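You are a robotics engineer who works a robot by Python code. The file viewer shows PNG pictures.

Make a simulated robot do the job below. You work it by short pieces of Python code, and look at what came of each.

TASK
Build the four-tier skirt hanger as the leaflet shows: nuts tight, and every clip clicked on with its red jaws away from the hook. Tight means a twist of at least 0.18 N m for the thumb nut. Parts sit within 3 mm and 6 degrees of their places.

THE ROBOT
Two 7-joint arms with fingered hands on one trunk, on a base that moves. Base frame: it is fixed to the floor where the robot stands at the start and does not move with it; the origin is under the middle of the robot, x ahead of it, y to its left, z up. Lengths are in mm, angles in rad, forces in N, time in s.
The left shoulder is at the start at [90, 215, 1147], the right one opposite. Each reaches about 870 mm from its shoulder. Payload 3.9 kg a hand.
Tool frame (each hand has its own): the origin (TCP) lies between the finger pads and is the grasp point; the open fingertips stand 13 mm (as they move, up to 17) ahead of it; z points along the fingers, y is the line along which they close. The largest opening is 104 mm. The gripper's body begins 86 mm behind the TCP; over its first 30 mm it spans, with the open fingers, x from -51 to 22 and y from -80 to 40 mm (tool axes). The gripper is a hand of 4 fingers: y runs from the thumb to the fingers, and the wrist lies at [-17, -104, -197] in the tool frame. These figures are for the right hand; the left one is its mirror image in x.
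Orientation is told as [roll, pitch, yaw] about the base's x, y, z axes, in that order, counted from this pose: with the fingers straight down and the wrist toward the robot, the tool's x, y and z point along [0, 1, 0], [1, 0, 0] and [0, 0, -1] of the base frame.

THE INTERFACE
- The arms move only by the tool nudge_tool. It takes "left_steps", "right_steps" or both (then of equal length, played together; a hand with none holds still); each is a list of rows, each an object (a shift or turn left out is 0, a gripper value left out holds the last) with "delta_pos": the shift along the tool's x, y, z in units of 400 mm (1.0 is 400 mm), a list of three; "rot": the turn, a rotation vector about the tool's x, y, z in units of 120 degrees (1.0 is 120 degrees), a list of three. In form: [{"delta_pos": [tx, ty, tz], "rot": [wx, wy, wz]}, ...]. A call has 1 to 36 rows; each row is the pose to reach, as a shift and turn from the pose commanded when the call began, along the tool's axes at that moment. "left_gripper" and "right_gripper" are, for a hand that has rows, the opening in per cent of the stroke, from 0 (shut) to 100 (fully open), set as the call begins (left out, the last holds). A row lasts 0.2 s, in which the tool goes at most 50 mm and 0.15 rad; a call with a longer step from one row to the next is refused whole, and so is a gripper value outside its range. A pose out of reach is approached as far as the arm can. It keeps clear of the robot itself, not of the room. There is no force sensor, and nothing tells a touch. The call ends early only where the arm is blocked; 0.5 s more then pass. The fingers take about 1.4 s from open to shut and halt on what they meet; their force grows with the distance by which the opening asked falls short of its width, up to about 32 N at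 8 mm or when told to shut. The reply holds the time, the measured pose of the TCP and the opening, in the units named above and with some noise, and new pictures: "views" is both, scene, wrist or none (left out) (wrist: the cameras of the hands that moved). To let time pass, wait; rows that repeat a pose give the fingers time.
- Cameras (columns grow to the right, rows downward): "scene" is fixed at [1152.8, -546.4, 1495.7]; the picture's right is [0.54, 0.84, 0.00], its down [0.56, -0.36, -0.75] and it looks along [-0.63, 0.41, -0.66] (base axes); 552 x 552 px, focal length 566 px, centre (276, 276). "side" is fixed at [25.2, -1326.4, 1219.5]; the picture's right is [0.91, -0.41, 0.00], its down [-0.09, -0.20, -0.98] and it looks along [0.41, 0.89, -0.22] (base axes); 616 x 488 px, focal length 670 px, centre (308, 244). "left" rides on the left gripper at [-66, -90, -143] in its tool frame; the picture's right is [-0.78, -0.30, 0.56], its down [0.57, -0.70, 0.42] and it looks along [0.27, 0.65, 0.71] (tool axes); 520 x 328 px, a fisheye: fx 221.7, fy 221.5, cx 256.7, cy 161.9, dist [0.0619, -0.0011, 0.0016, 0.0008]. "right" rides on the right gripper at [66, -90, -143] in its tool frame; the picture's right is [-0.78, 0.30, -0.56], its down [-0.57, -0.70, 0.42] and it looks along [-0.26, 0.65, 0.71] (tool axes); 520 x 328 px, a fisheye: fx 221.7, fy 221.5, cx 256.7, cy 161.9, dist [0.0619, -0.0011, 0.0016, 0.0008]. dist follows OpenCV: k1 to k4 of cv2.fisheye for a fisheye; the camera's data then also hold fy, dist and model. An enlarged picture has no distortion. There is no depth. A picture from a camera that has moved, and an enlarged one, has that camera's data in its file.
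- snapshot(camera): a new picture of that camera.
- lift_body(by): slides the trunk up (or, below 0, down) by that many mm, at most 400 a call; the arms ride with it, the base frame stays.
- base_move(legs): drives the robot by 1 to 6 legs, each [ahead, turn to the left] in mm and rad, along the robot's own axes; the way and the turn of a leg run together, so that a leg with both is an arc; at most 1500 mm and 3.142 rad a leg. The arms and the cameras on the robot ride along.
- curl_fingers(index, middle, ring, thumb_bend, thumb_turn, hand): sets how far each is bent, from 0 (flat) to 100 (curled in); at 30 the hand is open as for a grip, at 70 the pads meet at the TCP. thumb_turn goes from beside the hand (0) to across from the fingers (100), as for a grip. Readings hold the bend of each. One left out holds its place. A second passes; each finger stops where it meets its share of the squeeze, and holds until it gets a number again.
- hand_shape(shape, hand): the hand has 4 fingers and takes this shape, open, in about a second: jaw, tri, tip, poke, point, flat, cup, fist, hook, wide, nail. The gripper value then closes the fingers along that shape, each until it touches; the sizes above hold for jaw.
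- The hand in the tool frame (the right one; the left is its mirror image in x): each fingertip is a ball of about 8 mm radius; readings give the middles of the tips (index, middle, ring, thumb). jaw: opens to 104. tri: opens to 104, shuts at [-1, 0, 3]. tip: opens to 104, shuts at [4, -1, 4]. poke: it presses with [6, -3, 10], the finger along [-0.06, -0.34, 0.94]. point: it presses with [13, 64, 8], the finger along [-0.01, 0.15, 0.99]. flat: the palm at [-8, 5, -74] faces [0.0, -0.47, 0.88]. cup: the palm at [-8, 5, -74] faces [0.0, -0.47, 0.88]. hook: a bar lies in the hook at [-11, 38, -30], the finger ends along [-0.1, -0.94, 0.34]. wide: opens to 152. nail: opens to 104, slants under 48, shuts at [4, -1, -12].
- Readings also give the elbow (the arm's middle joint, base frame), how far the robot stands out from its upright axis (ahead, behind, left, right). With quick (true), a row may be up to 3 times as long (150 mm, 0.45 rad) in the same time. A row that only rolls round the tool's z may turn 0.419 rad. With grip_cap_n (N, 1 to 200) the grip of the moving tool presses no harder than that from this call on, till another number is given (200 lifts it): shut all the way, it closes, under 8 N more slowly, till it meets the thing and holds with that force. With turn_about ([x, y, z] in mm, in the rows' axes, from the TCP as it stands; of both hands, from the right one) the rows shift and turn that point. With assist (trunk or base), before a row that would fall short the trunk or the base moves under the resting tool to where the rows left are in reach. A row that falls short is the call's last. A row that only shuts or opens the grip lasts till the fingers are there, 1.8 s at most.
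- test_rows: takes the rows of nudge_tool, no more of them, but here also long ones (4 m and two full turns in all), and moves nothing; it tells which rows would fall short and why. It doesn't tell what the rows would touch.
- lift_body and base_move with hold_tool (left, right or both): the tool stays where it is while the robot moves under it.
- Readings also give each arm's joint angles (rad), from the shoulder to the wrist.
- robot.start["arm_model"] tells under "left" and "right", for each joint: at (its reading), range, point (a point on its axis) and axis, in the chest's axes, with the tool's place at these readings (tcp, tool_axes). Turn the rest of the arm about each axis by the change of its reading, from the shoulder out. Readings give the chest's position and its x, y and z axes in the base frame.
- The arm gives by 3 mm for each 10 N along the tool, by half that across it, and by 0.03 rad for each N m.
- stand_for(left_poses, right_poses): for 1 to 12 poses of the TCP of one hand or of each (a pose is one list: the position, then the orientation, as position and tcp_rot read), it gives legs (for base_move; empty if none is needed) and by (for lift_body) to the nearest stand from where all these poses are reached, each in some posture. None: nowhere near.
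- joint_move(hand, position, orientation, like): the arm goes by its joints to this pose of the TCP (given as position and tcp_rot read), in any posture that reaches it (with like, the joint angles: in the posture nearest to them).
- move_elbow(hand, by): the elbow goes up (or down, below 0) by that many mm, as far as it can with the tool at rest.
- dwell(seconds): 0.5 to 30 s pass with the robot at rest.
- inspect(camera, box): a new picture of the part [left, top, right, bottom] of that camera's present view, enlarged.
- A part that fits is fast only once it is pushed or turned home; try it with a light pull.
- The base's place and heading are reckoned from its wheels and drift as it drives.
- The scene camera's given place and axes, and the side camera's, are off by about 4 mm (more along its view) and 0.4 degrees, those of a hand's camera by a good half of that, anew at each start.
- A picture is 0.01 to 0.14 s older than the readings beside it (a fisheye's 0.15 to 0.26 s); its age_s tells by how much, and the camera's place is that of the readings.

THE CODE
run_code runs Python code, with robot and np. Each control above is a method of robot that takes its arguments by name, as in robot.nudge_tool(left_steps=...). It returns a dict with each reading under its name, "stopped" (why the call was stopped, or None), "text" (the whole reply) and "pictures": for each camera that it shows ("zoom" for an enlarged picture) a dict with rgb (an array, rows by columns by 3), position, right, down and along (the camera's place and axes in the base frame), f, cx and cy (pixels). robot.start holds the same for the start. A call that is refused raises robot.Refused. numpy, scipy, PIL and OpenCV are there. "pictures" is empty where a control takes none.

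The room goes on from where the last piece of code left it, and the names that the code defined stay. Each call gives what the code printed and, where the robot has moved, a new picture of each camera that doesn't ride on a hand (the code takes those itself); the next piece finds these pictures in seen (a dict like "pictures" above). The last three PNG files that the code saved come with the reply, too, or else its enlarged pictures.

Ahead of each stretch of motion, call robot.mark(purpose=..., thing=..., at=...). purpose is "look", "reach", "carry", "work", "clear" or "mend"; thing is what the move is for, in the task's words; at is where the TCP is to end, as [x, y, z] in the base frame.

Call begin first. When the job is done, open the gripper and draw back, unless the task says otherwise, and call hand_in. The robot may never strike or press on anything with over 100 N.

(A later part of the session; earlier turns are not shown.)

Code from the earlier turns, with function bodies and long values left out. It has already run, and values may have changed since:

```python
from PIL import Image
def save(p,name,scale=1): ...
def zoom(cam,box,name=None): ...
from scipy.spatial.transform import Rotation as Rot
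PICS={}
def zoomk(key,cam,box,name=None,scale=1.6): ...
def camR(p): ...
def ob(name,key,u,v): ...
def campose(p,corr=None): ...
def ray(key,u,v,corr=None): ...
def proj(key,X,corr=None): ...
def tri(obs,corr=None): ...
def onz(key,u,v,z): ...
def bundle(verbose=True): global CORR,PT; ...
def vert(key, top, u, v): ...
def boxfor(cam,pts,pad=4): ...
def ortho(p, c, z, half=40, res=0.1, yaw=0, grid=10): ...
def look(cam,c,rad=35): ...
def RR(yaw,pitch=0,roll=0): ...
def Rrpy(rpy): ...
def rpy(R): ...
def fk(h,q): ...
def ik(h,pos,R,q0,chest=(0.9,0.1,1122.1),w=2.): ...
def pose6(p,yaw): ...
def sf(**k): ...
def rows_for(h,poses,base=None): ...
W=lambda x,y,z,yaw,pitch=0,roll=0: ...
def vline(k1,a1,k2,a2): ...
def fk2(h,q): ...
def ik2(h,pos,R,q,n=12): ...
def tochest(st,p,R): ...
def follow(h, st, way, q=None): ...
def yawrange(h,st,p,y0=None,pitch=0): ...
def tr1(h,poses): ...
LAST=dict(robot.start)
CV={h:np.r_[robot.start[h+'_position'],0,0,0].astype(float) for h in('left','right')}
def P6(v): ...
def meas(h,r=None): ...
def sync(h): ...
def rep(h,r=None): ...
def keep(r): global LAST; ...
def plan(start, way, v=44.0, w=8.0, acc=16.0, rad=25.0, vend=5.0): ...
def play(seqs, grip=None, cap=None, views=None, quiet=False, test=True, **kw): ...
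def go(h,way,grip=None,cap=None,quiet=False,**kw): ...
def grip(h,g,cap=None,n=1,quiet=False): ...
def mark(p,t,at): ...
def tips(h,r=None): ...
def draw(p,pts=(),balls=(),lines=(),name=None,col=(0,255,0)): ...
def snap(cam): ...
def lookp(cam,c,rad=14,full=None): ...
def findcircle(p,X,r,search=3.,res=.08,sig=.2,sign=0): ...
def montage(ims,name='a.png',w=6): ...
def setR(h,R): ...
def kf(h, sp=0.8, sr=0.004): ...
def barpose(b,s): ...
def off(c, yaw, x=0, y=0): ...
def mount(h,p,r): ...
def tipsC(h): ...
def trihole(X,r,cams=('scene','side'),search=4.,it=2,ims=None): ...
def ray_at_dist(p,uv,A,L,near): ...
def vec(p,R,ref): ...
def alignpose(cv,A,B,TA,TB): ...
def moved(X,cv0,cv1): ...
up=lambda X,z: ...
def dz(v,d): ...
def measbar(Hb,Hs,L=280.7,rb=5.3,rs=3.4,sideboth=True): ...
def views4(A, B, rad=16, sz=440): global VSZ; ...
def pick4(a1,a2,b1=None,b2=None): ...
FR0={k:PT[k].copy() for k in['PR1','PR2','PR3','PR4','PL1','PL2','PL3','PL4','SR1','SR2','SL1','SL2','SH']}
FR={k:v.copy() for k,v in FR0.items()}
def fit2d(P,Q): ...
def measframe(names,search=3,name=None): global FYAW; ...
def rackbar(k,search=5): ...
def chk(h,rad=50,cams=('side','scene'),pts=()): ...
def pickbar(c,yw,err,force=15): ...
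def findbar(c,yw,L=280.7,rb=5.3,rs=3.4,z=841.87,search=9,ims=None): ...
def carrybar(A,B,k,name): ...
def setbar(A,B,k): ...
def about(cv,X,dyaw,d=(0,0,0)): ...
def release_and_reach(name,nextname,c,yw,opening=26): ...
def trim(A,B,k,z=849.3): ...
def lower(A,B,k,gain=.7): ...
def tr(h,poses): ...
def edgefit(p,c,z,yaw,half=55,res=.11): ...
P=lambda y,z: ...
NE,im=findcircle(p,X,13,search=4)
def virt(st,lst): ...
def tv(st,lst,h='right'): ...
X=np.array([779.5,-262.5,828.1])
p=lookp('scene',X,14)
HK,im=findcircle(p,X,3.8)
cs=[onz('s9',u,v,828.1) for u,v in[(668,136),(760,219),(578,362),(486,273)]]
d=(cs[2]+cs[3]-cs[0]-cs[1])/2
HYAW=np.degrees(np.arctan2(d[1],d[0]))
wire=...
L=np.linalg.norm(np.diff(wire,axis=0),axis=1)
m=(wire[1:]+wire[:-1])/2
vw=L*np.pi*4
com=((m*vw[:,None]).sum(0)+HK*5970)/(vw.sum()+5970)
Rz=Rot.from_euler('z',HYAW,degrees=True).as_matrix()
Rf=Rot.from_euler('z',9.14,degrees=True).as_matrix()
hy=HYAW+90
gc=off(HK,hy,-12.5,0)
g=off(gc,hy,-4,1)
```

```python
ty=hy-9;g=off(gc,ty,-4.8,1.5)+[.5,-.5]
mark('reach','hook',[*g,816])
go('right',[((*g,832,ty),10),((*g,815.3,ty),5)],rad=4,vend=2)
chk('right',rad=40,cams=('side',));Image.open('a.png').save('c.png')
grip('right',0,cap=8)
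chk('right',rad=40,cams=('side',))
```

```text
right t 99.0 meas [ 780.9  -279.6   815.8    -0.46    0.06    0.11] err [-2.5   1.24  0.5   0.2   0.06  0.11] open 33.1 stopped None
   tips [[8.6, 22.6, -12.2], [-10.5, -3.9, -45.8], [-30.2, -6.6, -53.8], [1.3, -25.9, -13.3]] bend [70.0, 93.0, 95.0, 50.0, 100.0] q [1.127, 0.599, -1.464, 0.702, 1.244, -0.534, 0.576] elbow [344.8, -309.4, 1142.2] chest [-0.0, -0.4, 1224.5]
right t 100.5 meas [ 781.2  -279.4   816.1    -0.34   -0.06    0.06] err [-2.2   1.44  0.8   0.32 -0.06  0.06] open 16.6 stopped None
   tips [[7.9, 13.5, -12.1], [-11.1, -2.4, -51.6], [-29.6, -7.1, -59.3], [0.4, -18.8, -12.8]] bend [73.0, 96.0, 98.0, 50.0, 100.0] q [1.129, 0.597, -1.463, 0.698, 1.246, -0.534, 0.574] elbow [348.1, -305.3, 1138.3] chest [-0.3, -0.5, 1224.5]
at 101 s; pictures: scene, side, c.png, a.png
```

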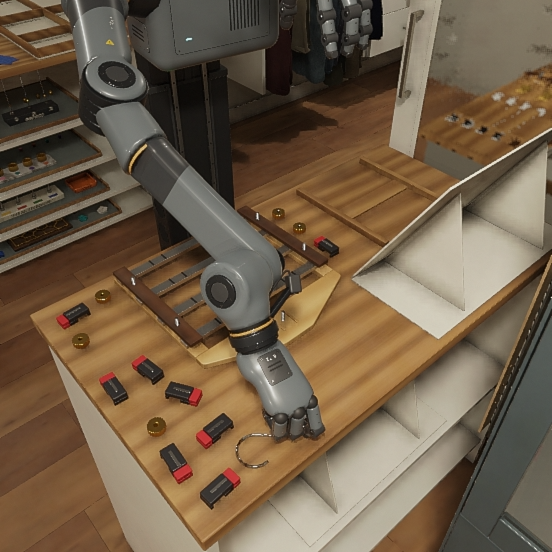

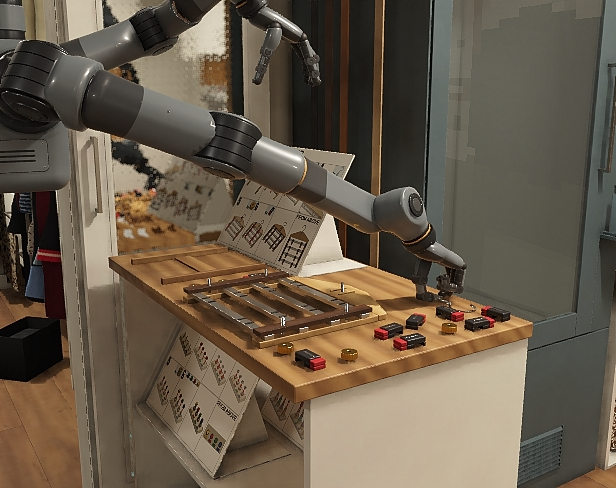

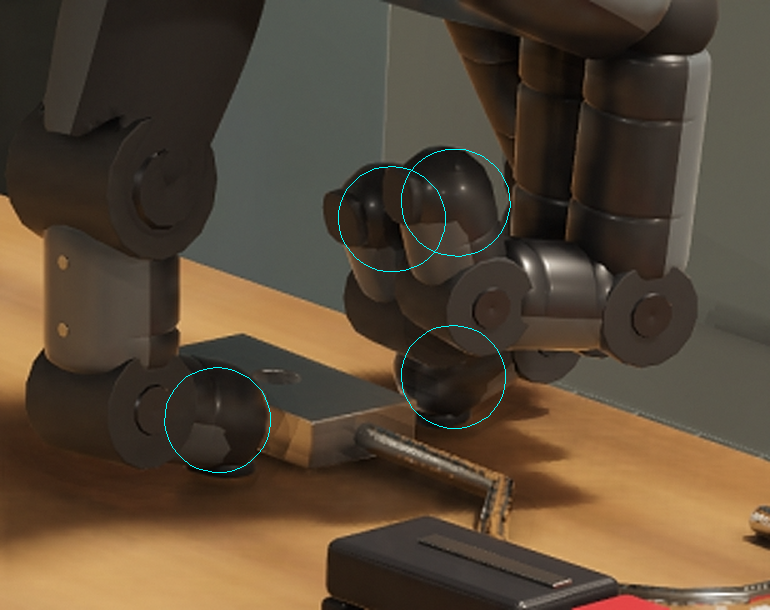

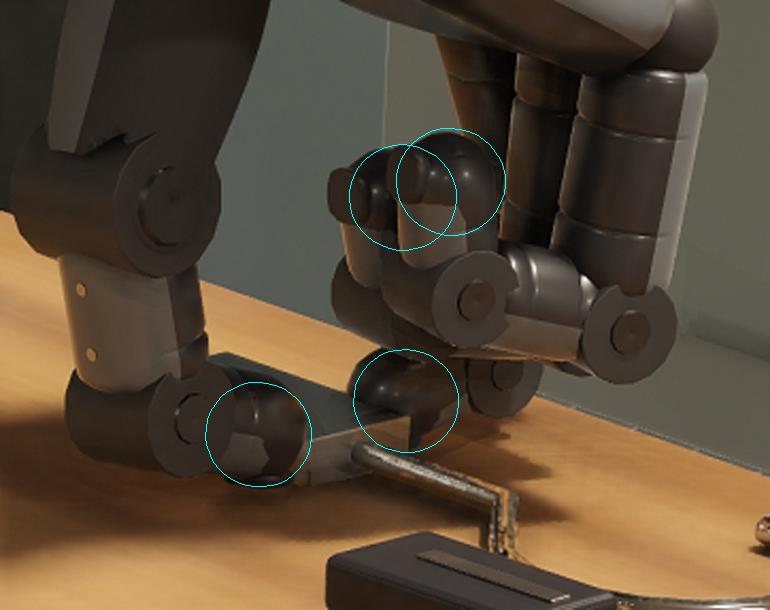

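```python
mark('carry','hook',[632,-186,828])
c0=CV['right'].copy()
go('right',[(dz(c0,30),8)],vend=4)
chk('right',rad=75,cams=('side',))
p=lookp('right',[781,-270,858],40);p['scale']=1.2;PICS['hr']=p;draw(p,pts=[HK+[0,0,30]],balls=tips('right'),name='b.png');
```

```text
right t 101.7 meas [ 781.4  -279.7   844.8    -0.34   -0.06    0.06] err [-2.    1.14 -0.5   0.32 -0.06  0.06] open 16.5 stopped None
   tips [[7.5, 14.0, -11.5], [-11.2, -2.4, -57.0], [-29.5, -5.1, -64.2], [0.4, -18.8, -12.8]] bend [73.0, 100.0, 100.0, 50.0, 100.0] q [1.178, 0.707, -1.511, 0.864, 1.223, -0.571, 0.672] elbow [345.2, -332.6, 1158.2] chest [-0.4, -0.1, 1222.0]
at 102 s; pictures: scene, side, a.png, b.png
```

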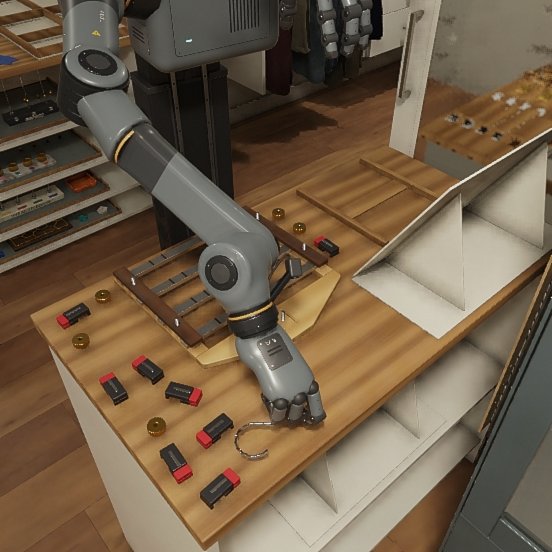

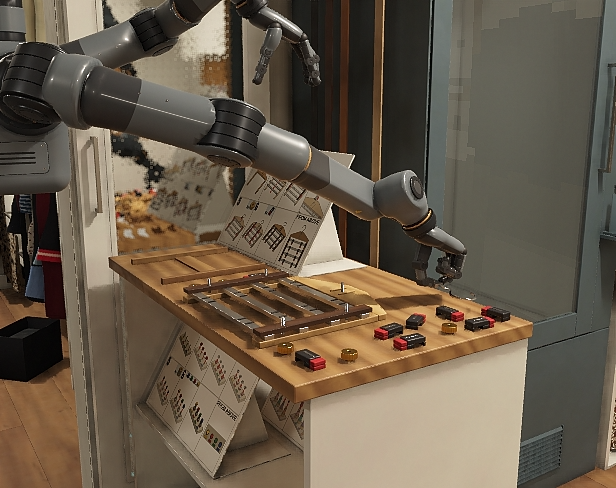

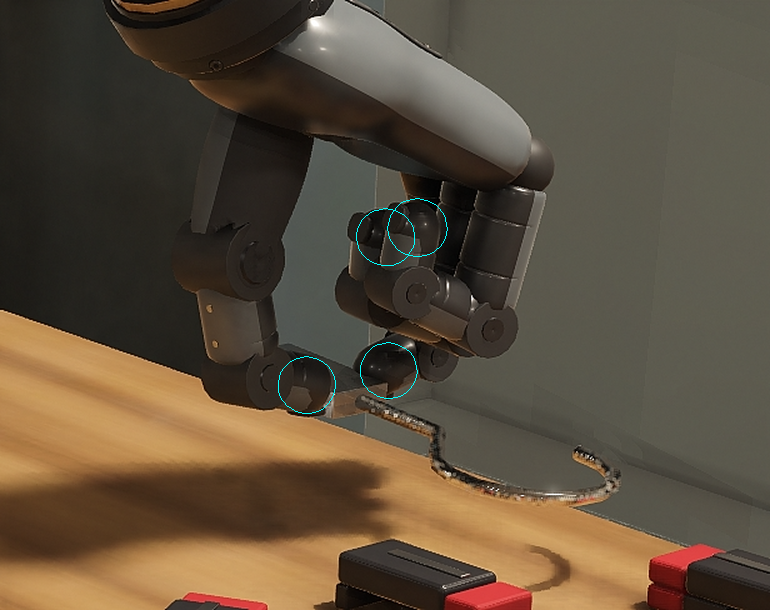

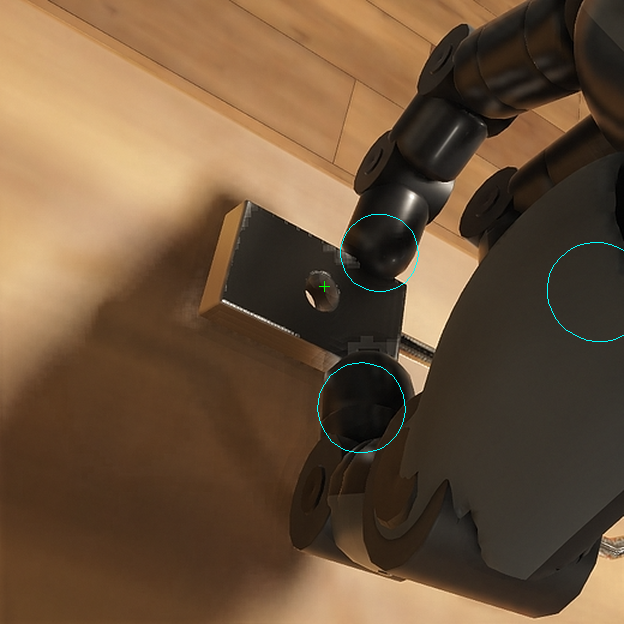

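```python
cv0=CV['right'].copy()
H0=onz('hr',322,291,857.6)-(meas('right')[:3]-cv0[:3])*[.5,.5,0];print(H0)
H0=np.array([779.6,-263.2,857.6])
Wd=np.r_[off(H0,HYAW+1,0,60),H0[2]]
TH=up(FR['SH'],864.5);tgt=alignpose(cv0,H0,Wd,TH,np.r_[off(TH,FYAW,0,60),TH[2]]);print(tgt)
a=cv0+(tgt-cv0)*.3;a[2]=868
go('right',[(a,30),(dz(tgt,14),30),(tgt,7)],rad=14,w=6)
views4(TH,np.r_[off(TH,FYAW,0,48),TH[2]-4],rad=28)
p=lookp('right',TH,40);p['scale']=1.4;PICS['hr']=p;draw(p,pts=[TH,FR['SH']],name='b.png');
```

```text
[ 779.86 -263.89  857.6 ]
[ 638.08 -179.2   852.2    89.03    0.      0.  ]
right t 107.4 meas [ 636.2  -177.1   852.9    89.04   -0.06    0.17] err [-1.88  2.1   0.7   0.01 -0.06  0.17] open 16.2 stopped None
   tips [[7.8, 13.5, -12.3], [-11.2, -2.4, -57.0], [-29.5, -5.1, -64.2], [0.4, -18.8, -12.8]] bend [73.0, 100.0, 100.0, 50.0, 100.0] q [1.068, 0.819, -1.141, 1.131, 2.004, -1.112, -1.265] elbow [327.7, -368.1, 1156.4] chest [-0.2, -0.0, 1222.5]
at 107 s; pictures: scene, side, a.png, b.png
```

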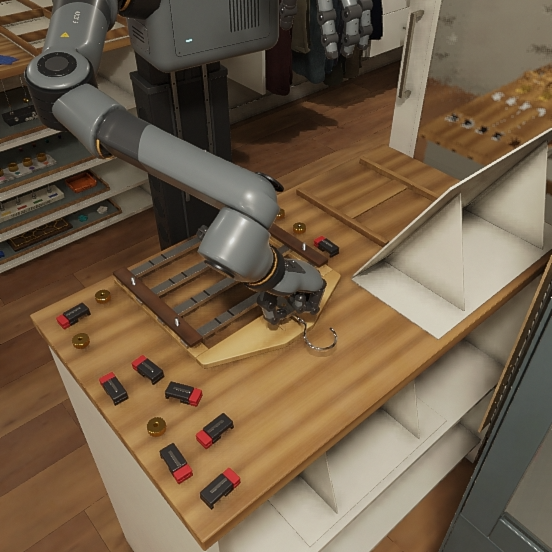

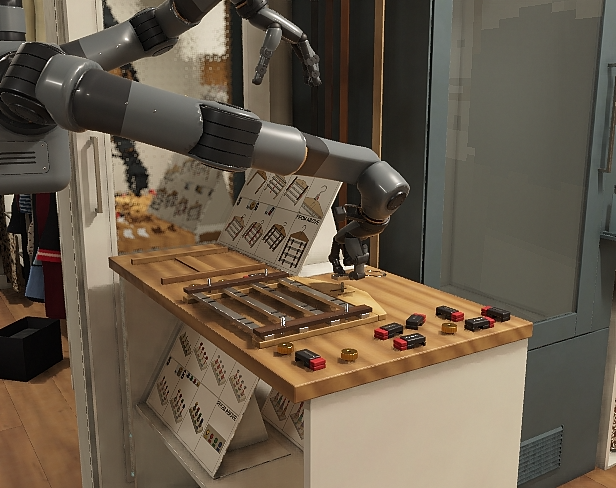

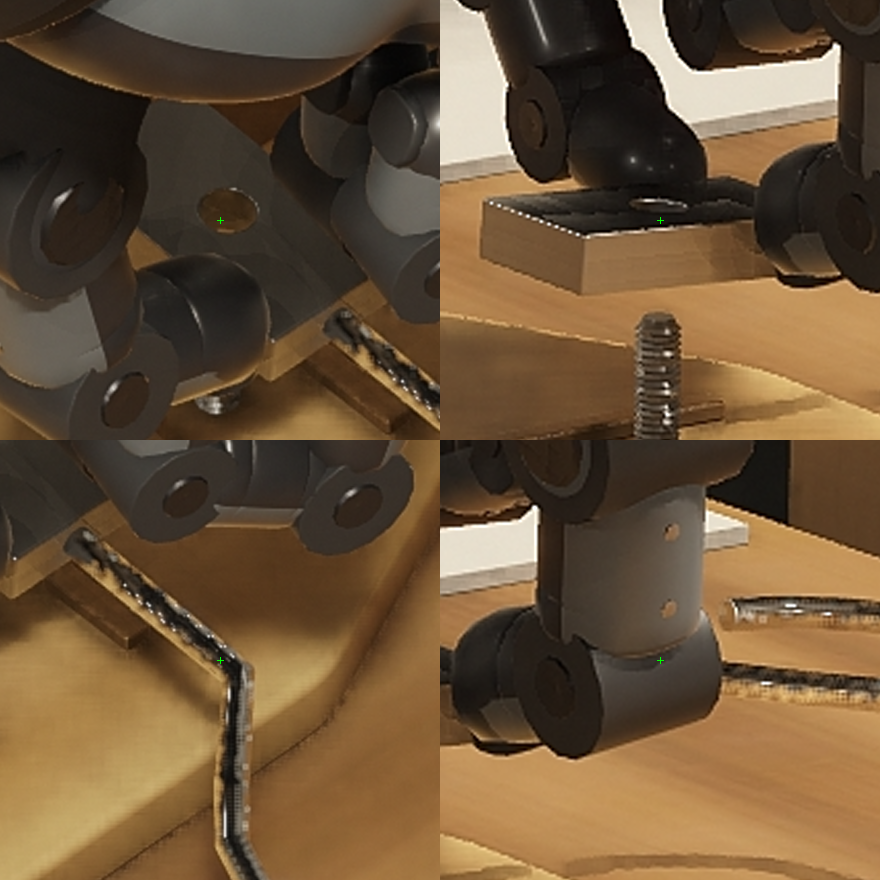

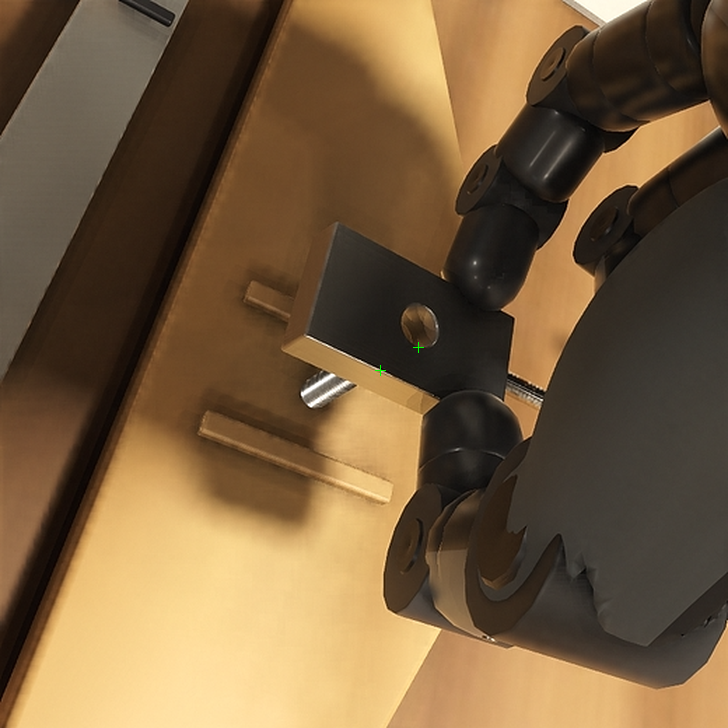

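```python
H=pick4((228,210),(659,204));print(H-FR['SH'])
cs=[onz('hr',u,v,H[2]) for u,v in[(335,222),(303,336),(514,317),(505,398)]];hh=onz('hr',420,325,H[2]);print(hh-H)
d=cs[2]-cs[0];print('edge yaw',np.degrees(np.arctan2(d[1],d[0])));d=cs[0]-cs[1];print('end yaw',np.degrees(np.arctan2(d[1],d[0]))-90,np.linalg.norm(d))
rb=[onz('hr',u,v,834) for u,v in[(206,410),(392,483)]];d=rb[1]-rb[0];print('rib yaw',np.degrees(np.arctan2(d[1],d[0])))
k=onz('v1scene',238,668-440,H[2]-4);print('kink',Rf.T@(k-H),Rz.T@(wire[1]-HK))
c1=onz('v0side',583-440,238,H[2]);c2=onz('v0side',481-440,201,H[2]);print(Rf.T@(c1-H),Rf.T@(c2-H))
```

```text
A [ 620.82 -181.95  866.24] [0.1 0.1]
[ 0.4   0.95 14.51]
[-2.25  1.87  0.  ]
edge yaw 7.488104157413593
end yaw 9.831230153706755 21.663456258052076
rib yaw 9.162771470093595
kink [51.13 -1.48 -4.  ] [50.06  1.22 -3.9 ]
[-17.46  -7.47   0.  ] [-17.85  13.98   0.  ]
at 107 s; pictures: none, as the robot has not moved
```

```python
t=about(CV['right'],H,1.5,(-.4,-.95,0))
go('right',[(dz(t,-4),3),(dz(t,-13),3.5),(dz(t,-23.7),5)],rad=1,vend=2)
views4(up(FR['SH'],842),np.r_[off(FR['SH'],FYAW,0,50),838],rad=28,sz=360)
p=lookp('right',up(FR['SH'],842),40);p['scale']=1.1;PICS['hr']=p;draw(p,name='b.png');
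```

```text
right t 109.5 meas [ 634.2  -178.3   834.7    90.47   -0.29   -0.06] err [-3.41  1.4   6.2  -0.06 -0.29 -0.06] open 17.6 stopped None
   tips [[7.8, 13.5, -12.3], [-11.2, -2.4, -57.0], [-29.5, -5.1, -64.2], [1.5, -19.4, -13.1]] bend [74.0, 100.0, 100.0, 50.0, 100.0] q [1.051, 0.766, -1.129, 1.052, 1.995, -1.127, -1.333] elbow [330.2, -358.5, 1144.7] chest [-0.5, 0.2, 1221.2]
at 109 s; pictures: scene, side, a.png, b.png
```

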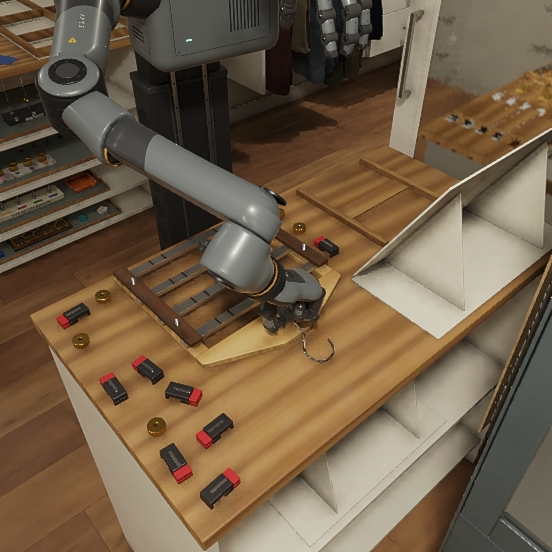

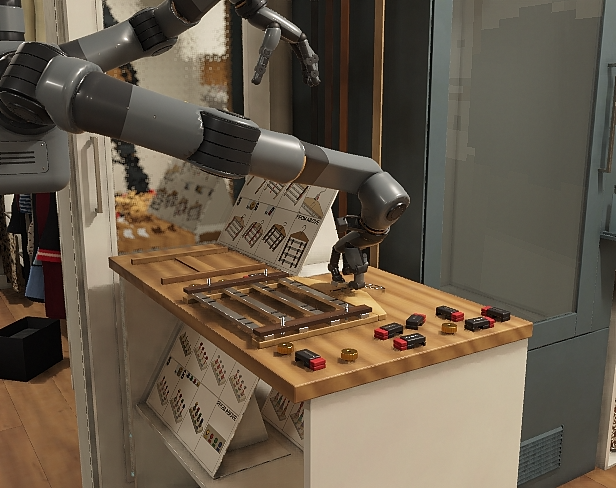

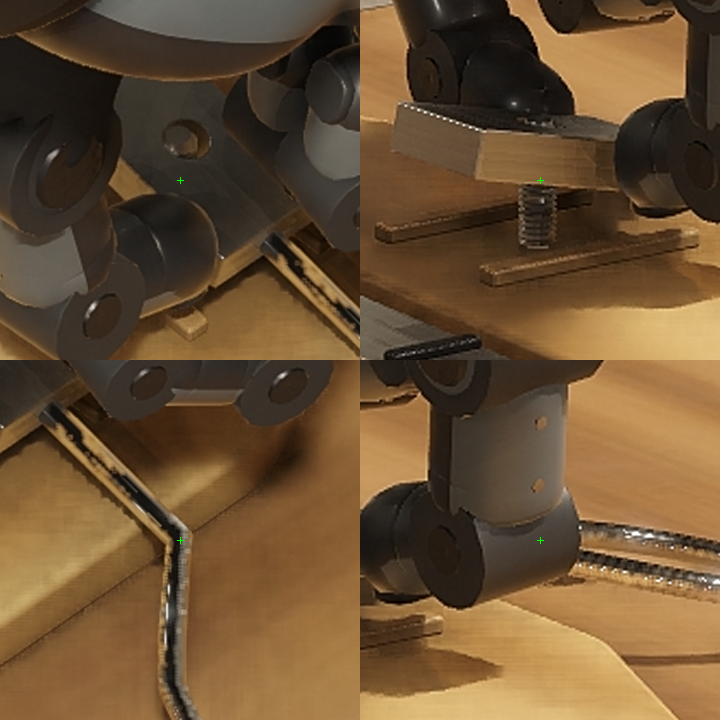

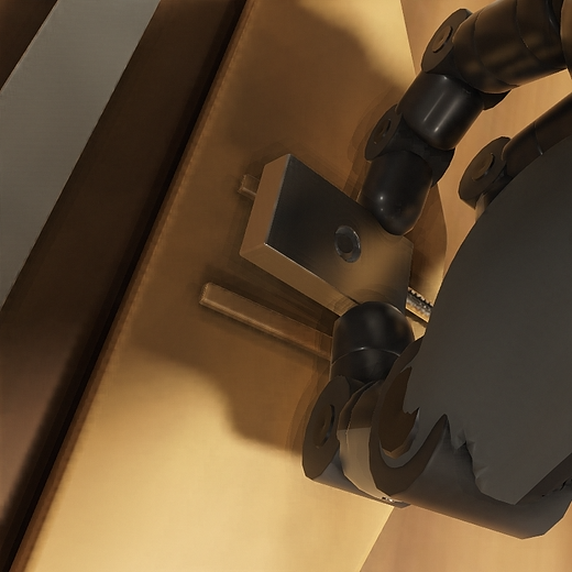

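```python
H=pick4((185,139),(538,122));print(H-FR['SH'])
def turnabout(cv,X,rv):
    p,R=P6(cv);dR=Rot.from_rotvec(np.radians(rv)).as_matrix();return vec(np.array(X)+dR@(p-X),dR@R,cv)
ax=-RR(FYAW)[:,0]   # lifts the wire side
c0=CV['right'].copy();c1=dz(c0,5.5);Hc=up(FR['SH'],H[2]-4)
mark('mend','hook',c0)
play({'right':[dz(c0,3),c1]+[turnabout(c1,Hc,ax*a) for a in(3,6.5,9.5)]})
views4(up(FR['SH'],850),np.r_[off(FR['SH'],FYAW,0,50),846],rad=24,sz=400)
```

```text
A [ 620.53 -182.11  850.95] [0.21 0.21]
[ 0.11  0.79 -0.78]
right t 110.8 meas [ 636.8  -179.5   837.4    90.58   -1.38   -9.28] err [-2.68 -0.1   0.34 -0.06  0.02  0.12] open 16.8 stopped None
   tips [[7.8, 13.5, -12.3], [-11.2, -2.4, -57.0], [-29.5, -5.1, -64.2], [1.5, -19.4, -13.1]] bend [73.0, 100.0, 100.0, 50.0, 100.0] q [0.974, 0.892, -1.11, 1.285, 1.941, -0.944, -1.337] elbow [304.3, -390.6, 1147.5] chest [0.3, -0.7, 1221.7]
at 111 s; pictures: scene, side, a.png
```

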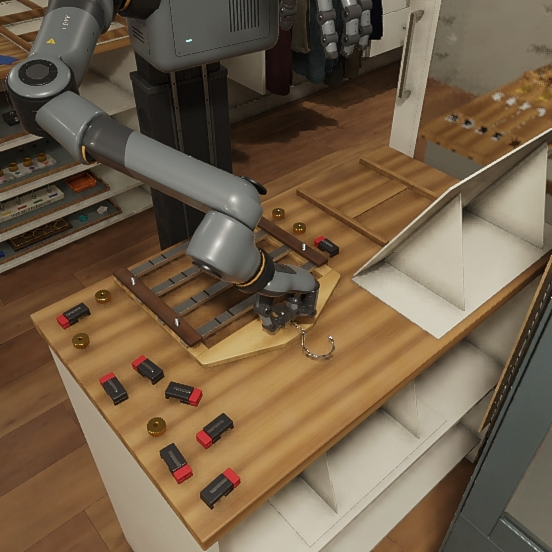

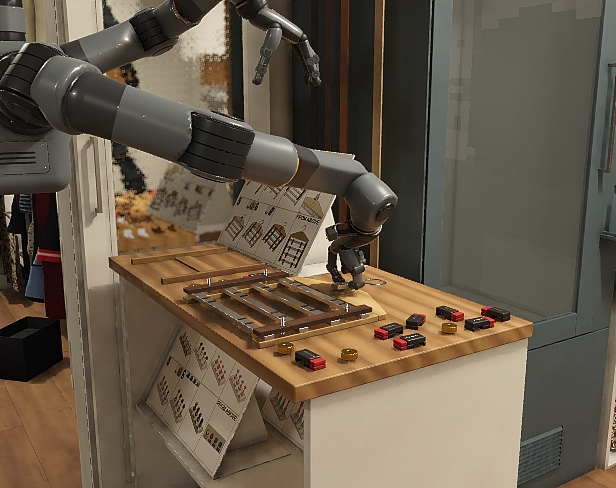

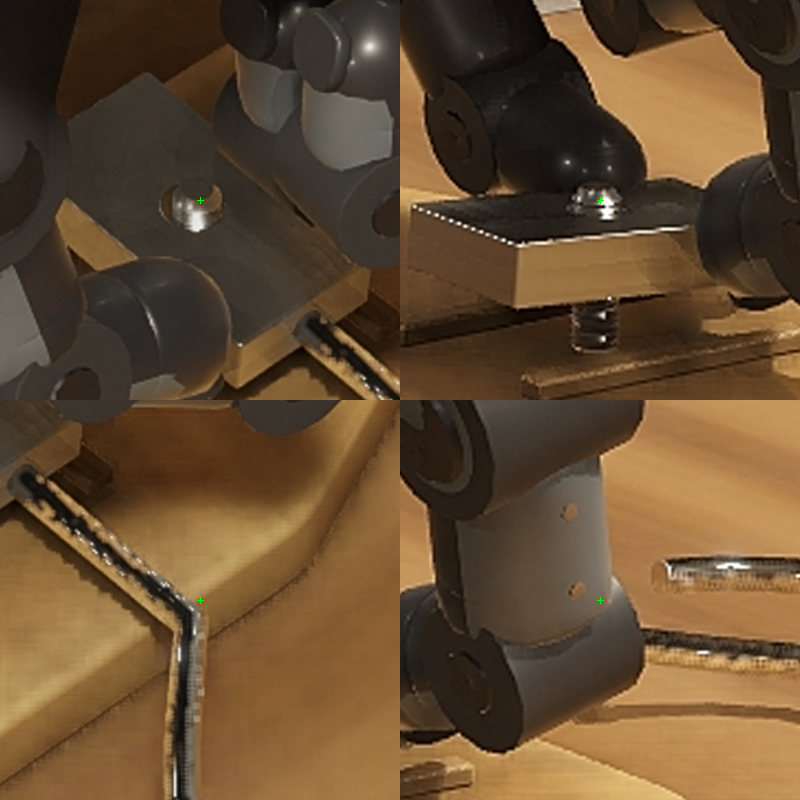

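```python
H=pick4((191,208),(596,207));print(H-FR['SH'],onz('v0scene',198,187,FR['SH'][2])-FR['SH'])
k=onz('v1scene',190,615-400,H[2]-4-2.6);print('kink',Rf.T@(k-H))
c0=CV['right'].copy();Hc=up(H,H[2]-4)
t=turnabout(c0,Hc,ax*3)+[.1,.3,0,0,0,0]
mark('carry','hook',dz(t,-7))
play({'right':[dz((c0+t)/2,-1),dz(t,-3),dz(t,-5.5),dz(t,-7.3)]})
views4(up(FR['SH'],842),np.r_[off(FR['SH'],FYAW,0,50),838],rad=24,sz=360)
```

```text
A [ 619.78 -183.7   849.11] [0.4 0.4]
[-0.64 -0.8  -2.62] [-0.53  0.05  0.  ]
kink [49.45  0.37 -6.6 ]
right t 111.9 meas [ 638.8 -179.4  832.4   90.7   -1.6  -12.2] err [-1.17 -0.36  1.57 -0.03  0.23  0.16] open 17.0 stopped None
   tips [[7.8, 13.5, -12.3], [-11.2, -2.4, -57.0], [-29.5, -5.1, -64.2], [-0.2, -18.6, -12.3]] bend [73.0, 100.0, 100.0, 50.0, 100.0] q [0.96, 0.909, -1.129, 1.321, 1.937, -0.874, -1.36] elbow [298.5, -395.3, 1145.0] chest [-1.5, 0.1, 1223.9]
at 112 s; pictures: scene, side, a.png
```

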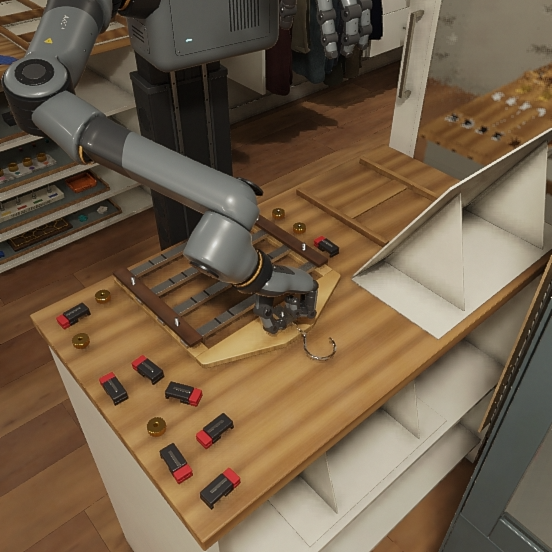

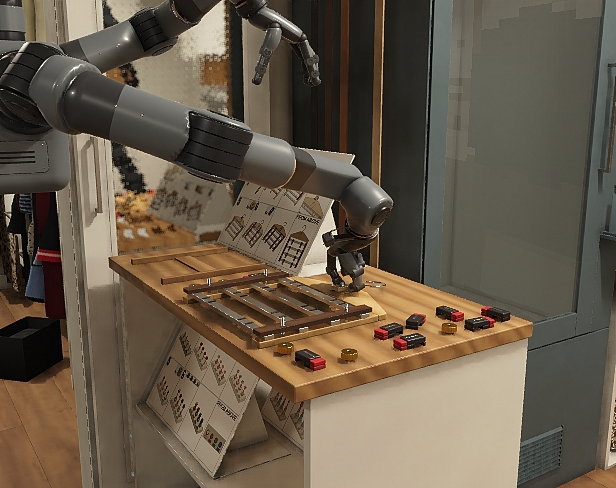

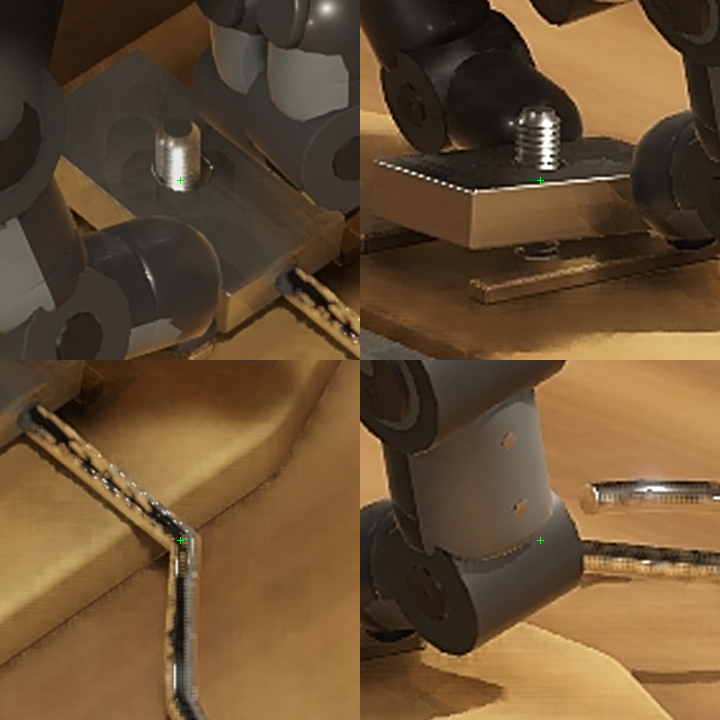

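```python
c0=turnabout(CV['right'],up(FR['SH'],840),ax*2);c0=dz(c0,-1)
play({'right':[c0]},quiet=True)
mark('clear','hook',dz(c0,50))
play({'right':[dz(c0,.5),dz(c0,1.5),dz(c0,3),dz(c0,10),dz(c0,25),dz(c0,42),dz(c0,52)]},grip=32)
views4(up(FR['SH'],840),np.r_[off(FR['SH'],FYAW,0,50),836],rad=30,sz=360)
```

```text
right t 115.2 meas [ 639.   -180.    884.1    90.64   -2.01  -14.32] err [-1.27 -1.01  1.57 -0.16  0.12  0.02] open 34.1 stopped None
   tips [[9.9, 23.7, -12.1], [-10.9, -3.1, -45.5], [-30.1, -6.6, -53.9], [1.3, -25.5, -14.0]] bend [69.0, 93.0, 95.0, 48.0, 100.0] q [0.981, 1.011, -1.089, 1.463, 1.922, -0.883, -1.279] elbow [289.7, -419.1, 1169.1] chest [-1.3, 0.1, 1223.9]
at 115 s; pictures: scene, side, a.png
```

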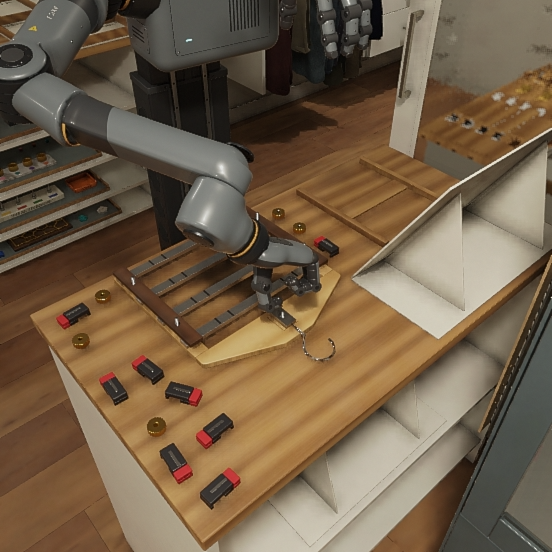

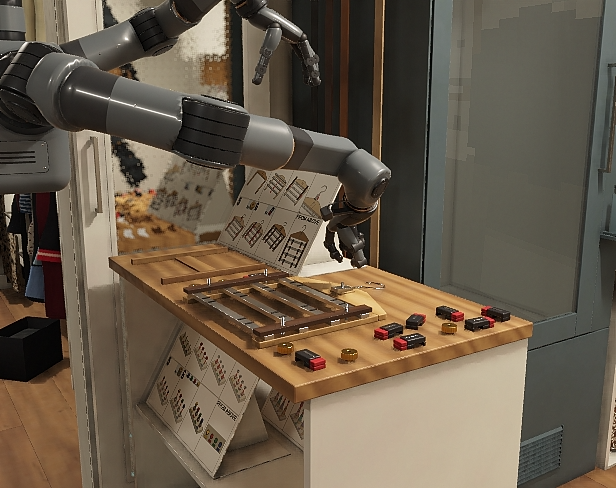

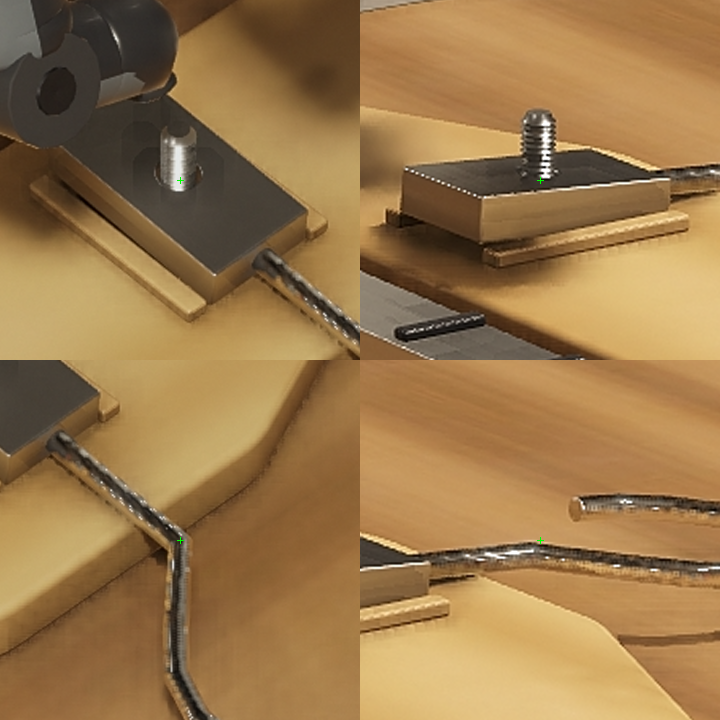

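```python
mark('reach','thumb nut',[*NE[:2],834])
r=keep(robot.hand_shape(shape='tri',hand='right'));rep('right')
for y in(40,70,100): print(y,tr1('right',[W(*NE[:2],870,y),W(*NE[:2],834,y),W(*NE[:2],880,y),W(*FR['SH'][:2],880,120),W(*FR['SH'][:2],855,120),W(*FR['SH'][:2],855,30),W(*FR['SH'][:2],855,-30),W(*FR['SH'][:2],855,-60),W(*FR['SH'][:2],855,-90)]))
for y in(130,150,170,190): print(y,tr1('right',[W(*FR['SH'][:2],865,y)]))
```

```text
right t 116.1 meas [ 639.2  -179.8   883.7    90.64   -2.01  -14.32] err [-1.07 -0.81  1.17 -0.16  0.12  0.02] open 96.3 stopped None
   tips [[11.8, 57.4, 3.0], [-11.4, 56.1, 5.1], [-30.1, -6.6, -53.9], [0.0, -59.0, 1.6]] bend [32.0, 33.0, 95.0, 35.0, 98.0] q [0.981, 1.009, -1.087, 1.461, 1.923, -0.883, -1.281] elbow [288.3, -415.0, 1166.5] chest [-1.1, 0.1, 1223.9]
40 right: row 9 (row 9: joint 7 at its end ; short by 1.0 mm and 1.187 rad; another posture of the arm reaches the last pose
70 right: row 1, 2, 3, 4, 9 (row 1: the arm is stretched; short by 66.0 mm and 0.105 rad; another posture of the arm reaches the last pose
100 right: row 1, 2, 3, 4, 9 (row 1: the arm is stretched; short by 117.0 mm and 0.14 rad; another posture of the arm reaches the last pose
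130 every row is in reach
150 right: row 1 (row 1: the arm is stretched; short by 2.0 mm and 0.105 rad; the last pose is in reach with the trunk moved by -50.0 mm
170 right: row 1 (row 1: the arm is stretched; short by 5.0 mm and 0.314 rad; the last pose is in reach with the trunk moved by -100.0 mm
190 right: row 1 (row 1: the arm is stretched; short by 8.0 mm and 0.576 rad; the last pose is in reach with the trunk moved by -50.0 mm
at 116 s; pictures: scene, side
```

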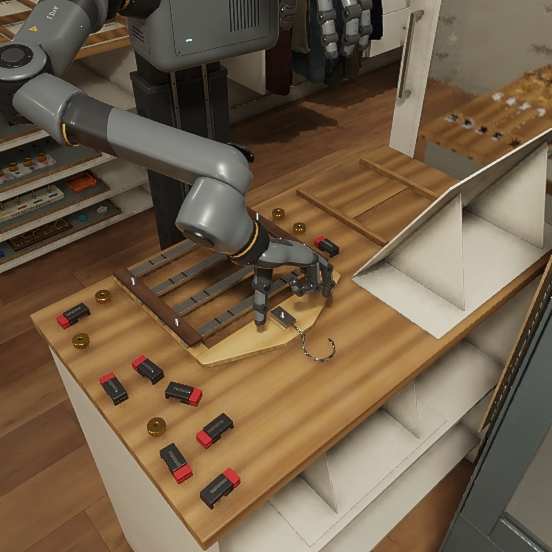

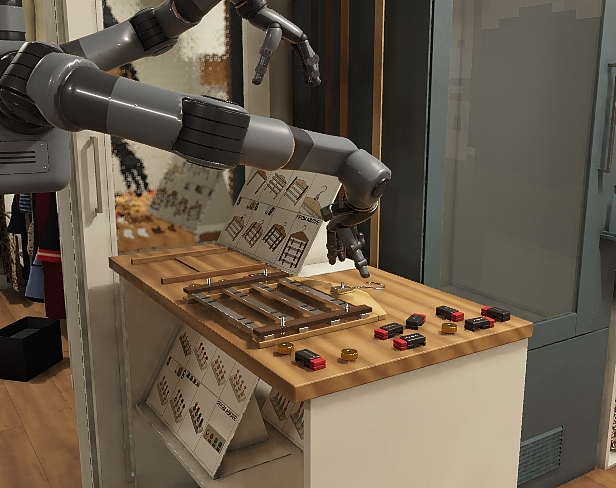

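```python
for y in(55,50,45):
    t=tr1('right',[W(*NE[:2],870,y),W(*NE[:2],833,y)]);print(y,t)
    if t.startswith('every'):break
NC_=np.array([-1.,.8])
def nutpose(X,yaw,z,err=(0,0,0)): return np.r_[np.r_[off(X,yaw,-NC_[0],-NC_[1]),z]-err,yaw,0,0]
ny=y
go('right',[nutpose(NE,ny,882),(nutpose(NE,ny,853),14)],grip=33,rad=25)
chk('right',rad=45,cams=('side',),pts=[NE])
p=lookp('right',NE,45);p['scale']=1.1;draw(p,pts=[NE],balls=tips('right'),name='b.png');
```

```text
55 right: row 1, 2 (row 1: the arm is stretched; short by 29.0 mm and 0.07 rad; the last pose is in reach with the trunk moved by -150.0 mm
50 right: row 1, 2 (row 1: the arm is stretched; short by 13.0 mm and 0.035 rad; the last pose is in reach with the trunk moved by -100.0 mm
45 right: row 2 (row 2: the arm is stretched; short by 25.0 mm and 0.0 rad; the last pose is in reach with the trunk moved by -50.0 mm
right t 121.8 meas [ 689.1  -437.8   856.6    44.81   -0.17   -0.23] err [-2.93  1.97  3.6  -0.19 -0.17 -0.23] open 31.7 stopped None
   tips [[9.2, 24.8, 4.3], [-10.5, 24.6, 5.3], [-30.1, -6.6, -53.9], [-0.7, -25.7, 3.4]] bend [57.0, 56.0, 95.0, 58.0, 100.0] q [1.042, 0.714, -0.487, 0.325, 1.555, -1.169, -1.267] elbow [335.3, -355.0, 1153.0] chest [-1.4, -0.1, 1223.5]
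at 122 s; pictures: scene, side, a.png, b.png
```

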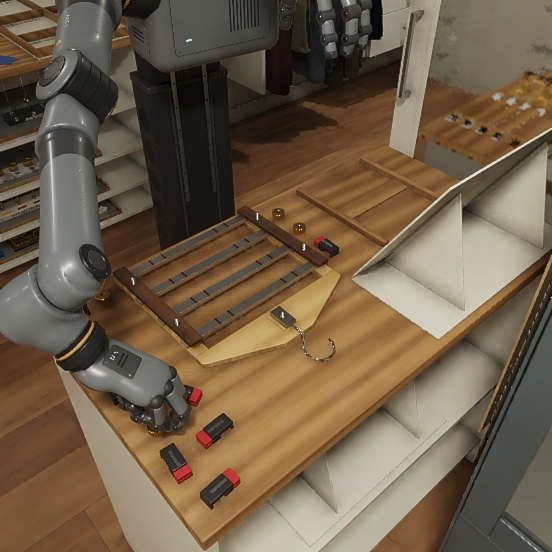

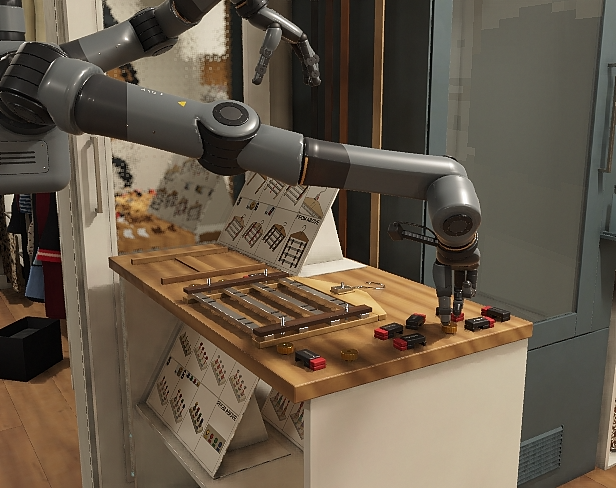

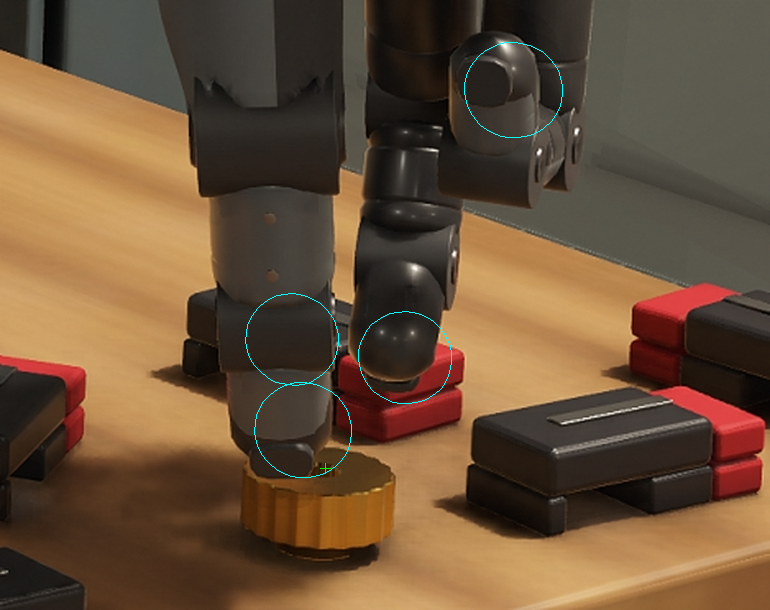

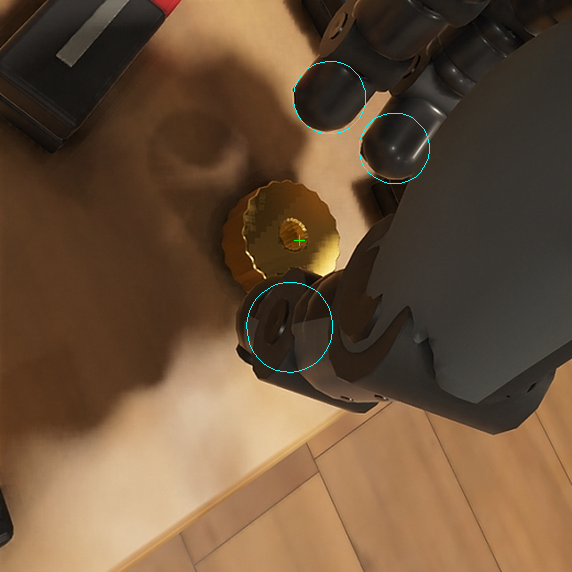

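```python
r=keep(robot.lift_body(by=-70,hold_tool='right'));rep('right')
X=NE+[0,0,0];p=look('side',NE,45);draw(p,balls=tipsC('right'),pts=[NE],name='b.png');
```

```text
right t 122.3 meas [ 689.2  -437.8   856.6    44.81   -0.17   -0.23] err [-2.83  1.97  3.6  -0.19 -0.17 -0.23] open 31.7 stopped None
   tips [[9.2, 24.8, 4.3], [-10.5, 24.6, 5.3], [-30.1, -6.6, -53.9], [-0.7, -25.7, 3.4]] bend [57.0, 56.0, 95.0, 58.0, 100.0] q [1.04, 0.714, -0.487, 0.325, 1.555, -1.169, -1.267] elbow [335.3, -355.0, 1153.0] chest [-1.3, -0.0, 1223.4]
at 122 s; pictures: scene, side, b.png
```

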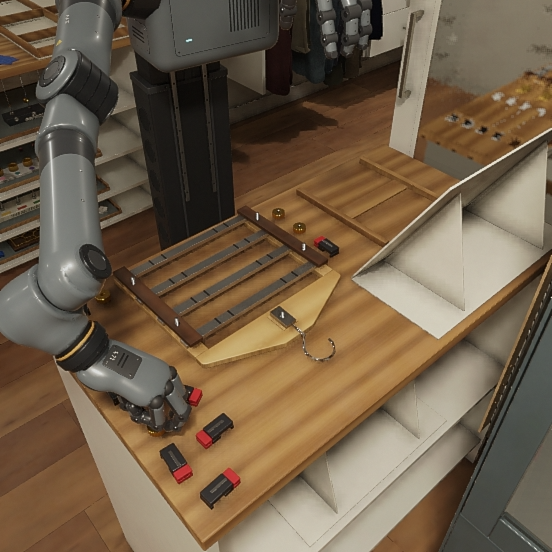

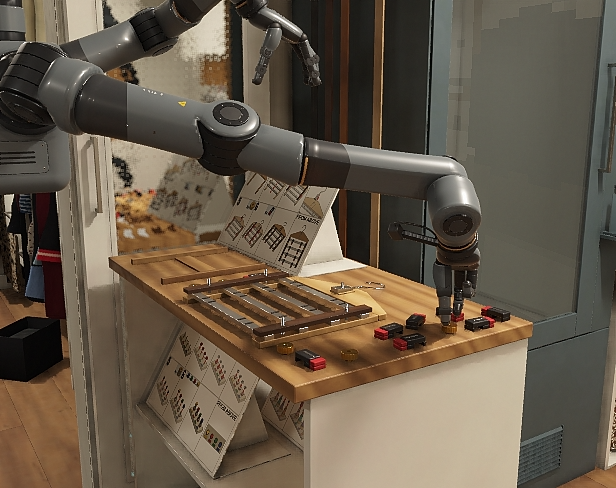

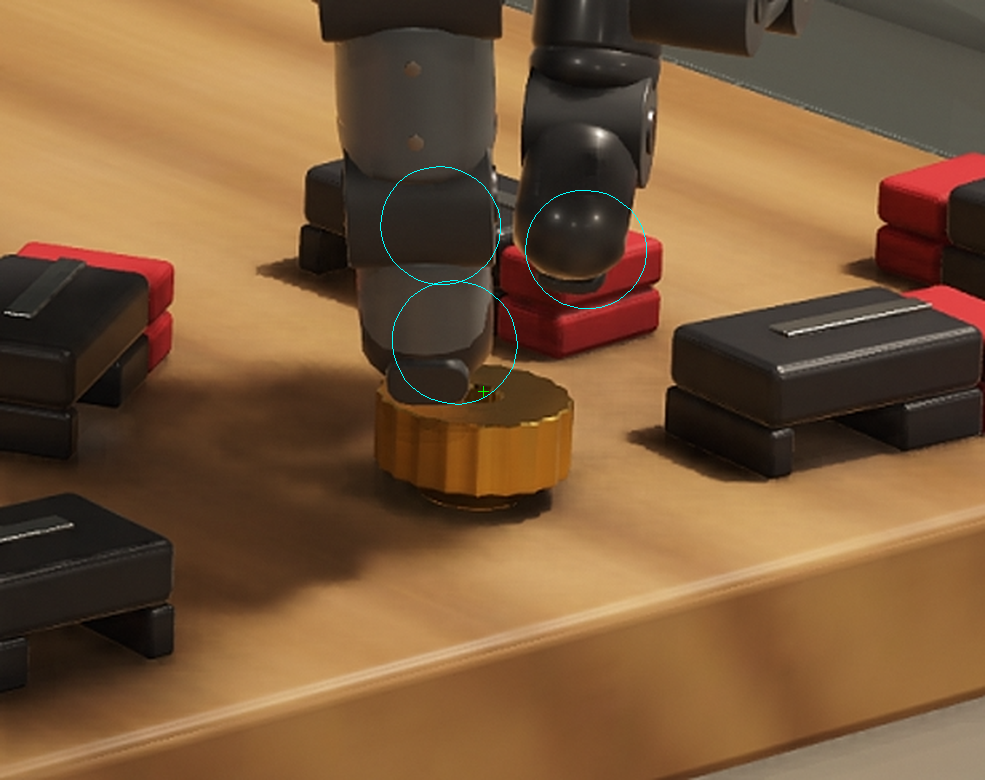

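```python
print(LAST['text'])
for y in(45,40,35,30):print(y,tr1('right',[P6(nutpose(NE,y,831))]))
```

```text
time: 122.3
left_position: [540.9, -89.2, 1243.5]
left_tcp_rot: [0.0, 0.001, 0.001]
left_opening: 103.6
left_shape: jaw
left_bend: [30.0, 30.0, 30.0, 30.0, 98.0]
left_fingertips: [[-11.5, 59.2, 2.7], [10.4, 60.0, 4.3], [35.5, 59.3, -0.1], [-0.5, -60.1, 0.7]]
left_joint angles: [1.848, 0.611, -1.058, 1.396, -1.878, 1.665, -2.009]
left_elbow: [358.7, 248.4, 1353.4]
right_position: [689.2, -437.8, 856.6]
right_tcp_rot: [-0.004, -0.003, 0.782]
right_opening: 31.7
right_shape: tri
right_bend: [57.0, 56.0, 95.0, 58.0, 100.0]
right_fingertips: [[9.2, 24.8, 4.3], [-10.5, 24.6, 5.3], [-30.1, -6.6, -53.9], [-0.7, -25.7, 3.4]]
right_joint angles: [1.04, 0.714, -0.487, 0.325, 1.555, -1.169, -1.267]
right_elbow: [335.3, -355.0, 1153.0]
right hand out of reach, approached as far as the arm can: row 1
trunk travel left (down, up): [-675.0, 265.0]
robot x, y, heading: [0.4, 0.5, -0.001]
stands out: [747.0, 235.0, 320.0, 580.0]
chest position: [-1.3, -0.0, 1223.4]
chest axes: [[1.0, -0.0001, -0.0001], [0.0001, 1.0, 0.0002], [0.0001, -0.0002, 1.0]]
45 right: row 1 (row 1: the arm is stretched; short by 18.0 mm and 0.0 rad; the last pose is in reach with the trunk moved by -50.0 mm
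40 every row is in reach
35 every row is in reach
30 every row is in reach
at 122 s; pictures: scene, side
```

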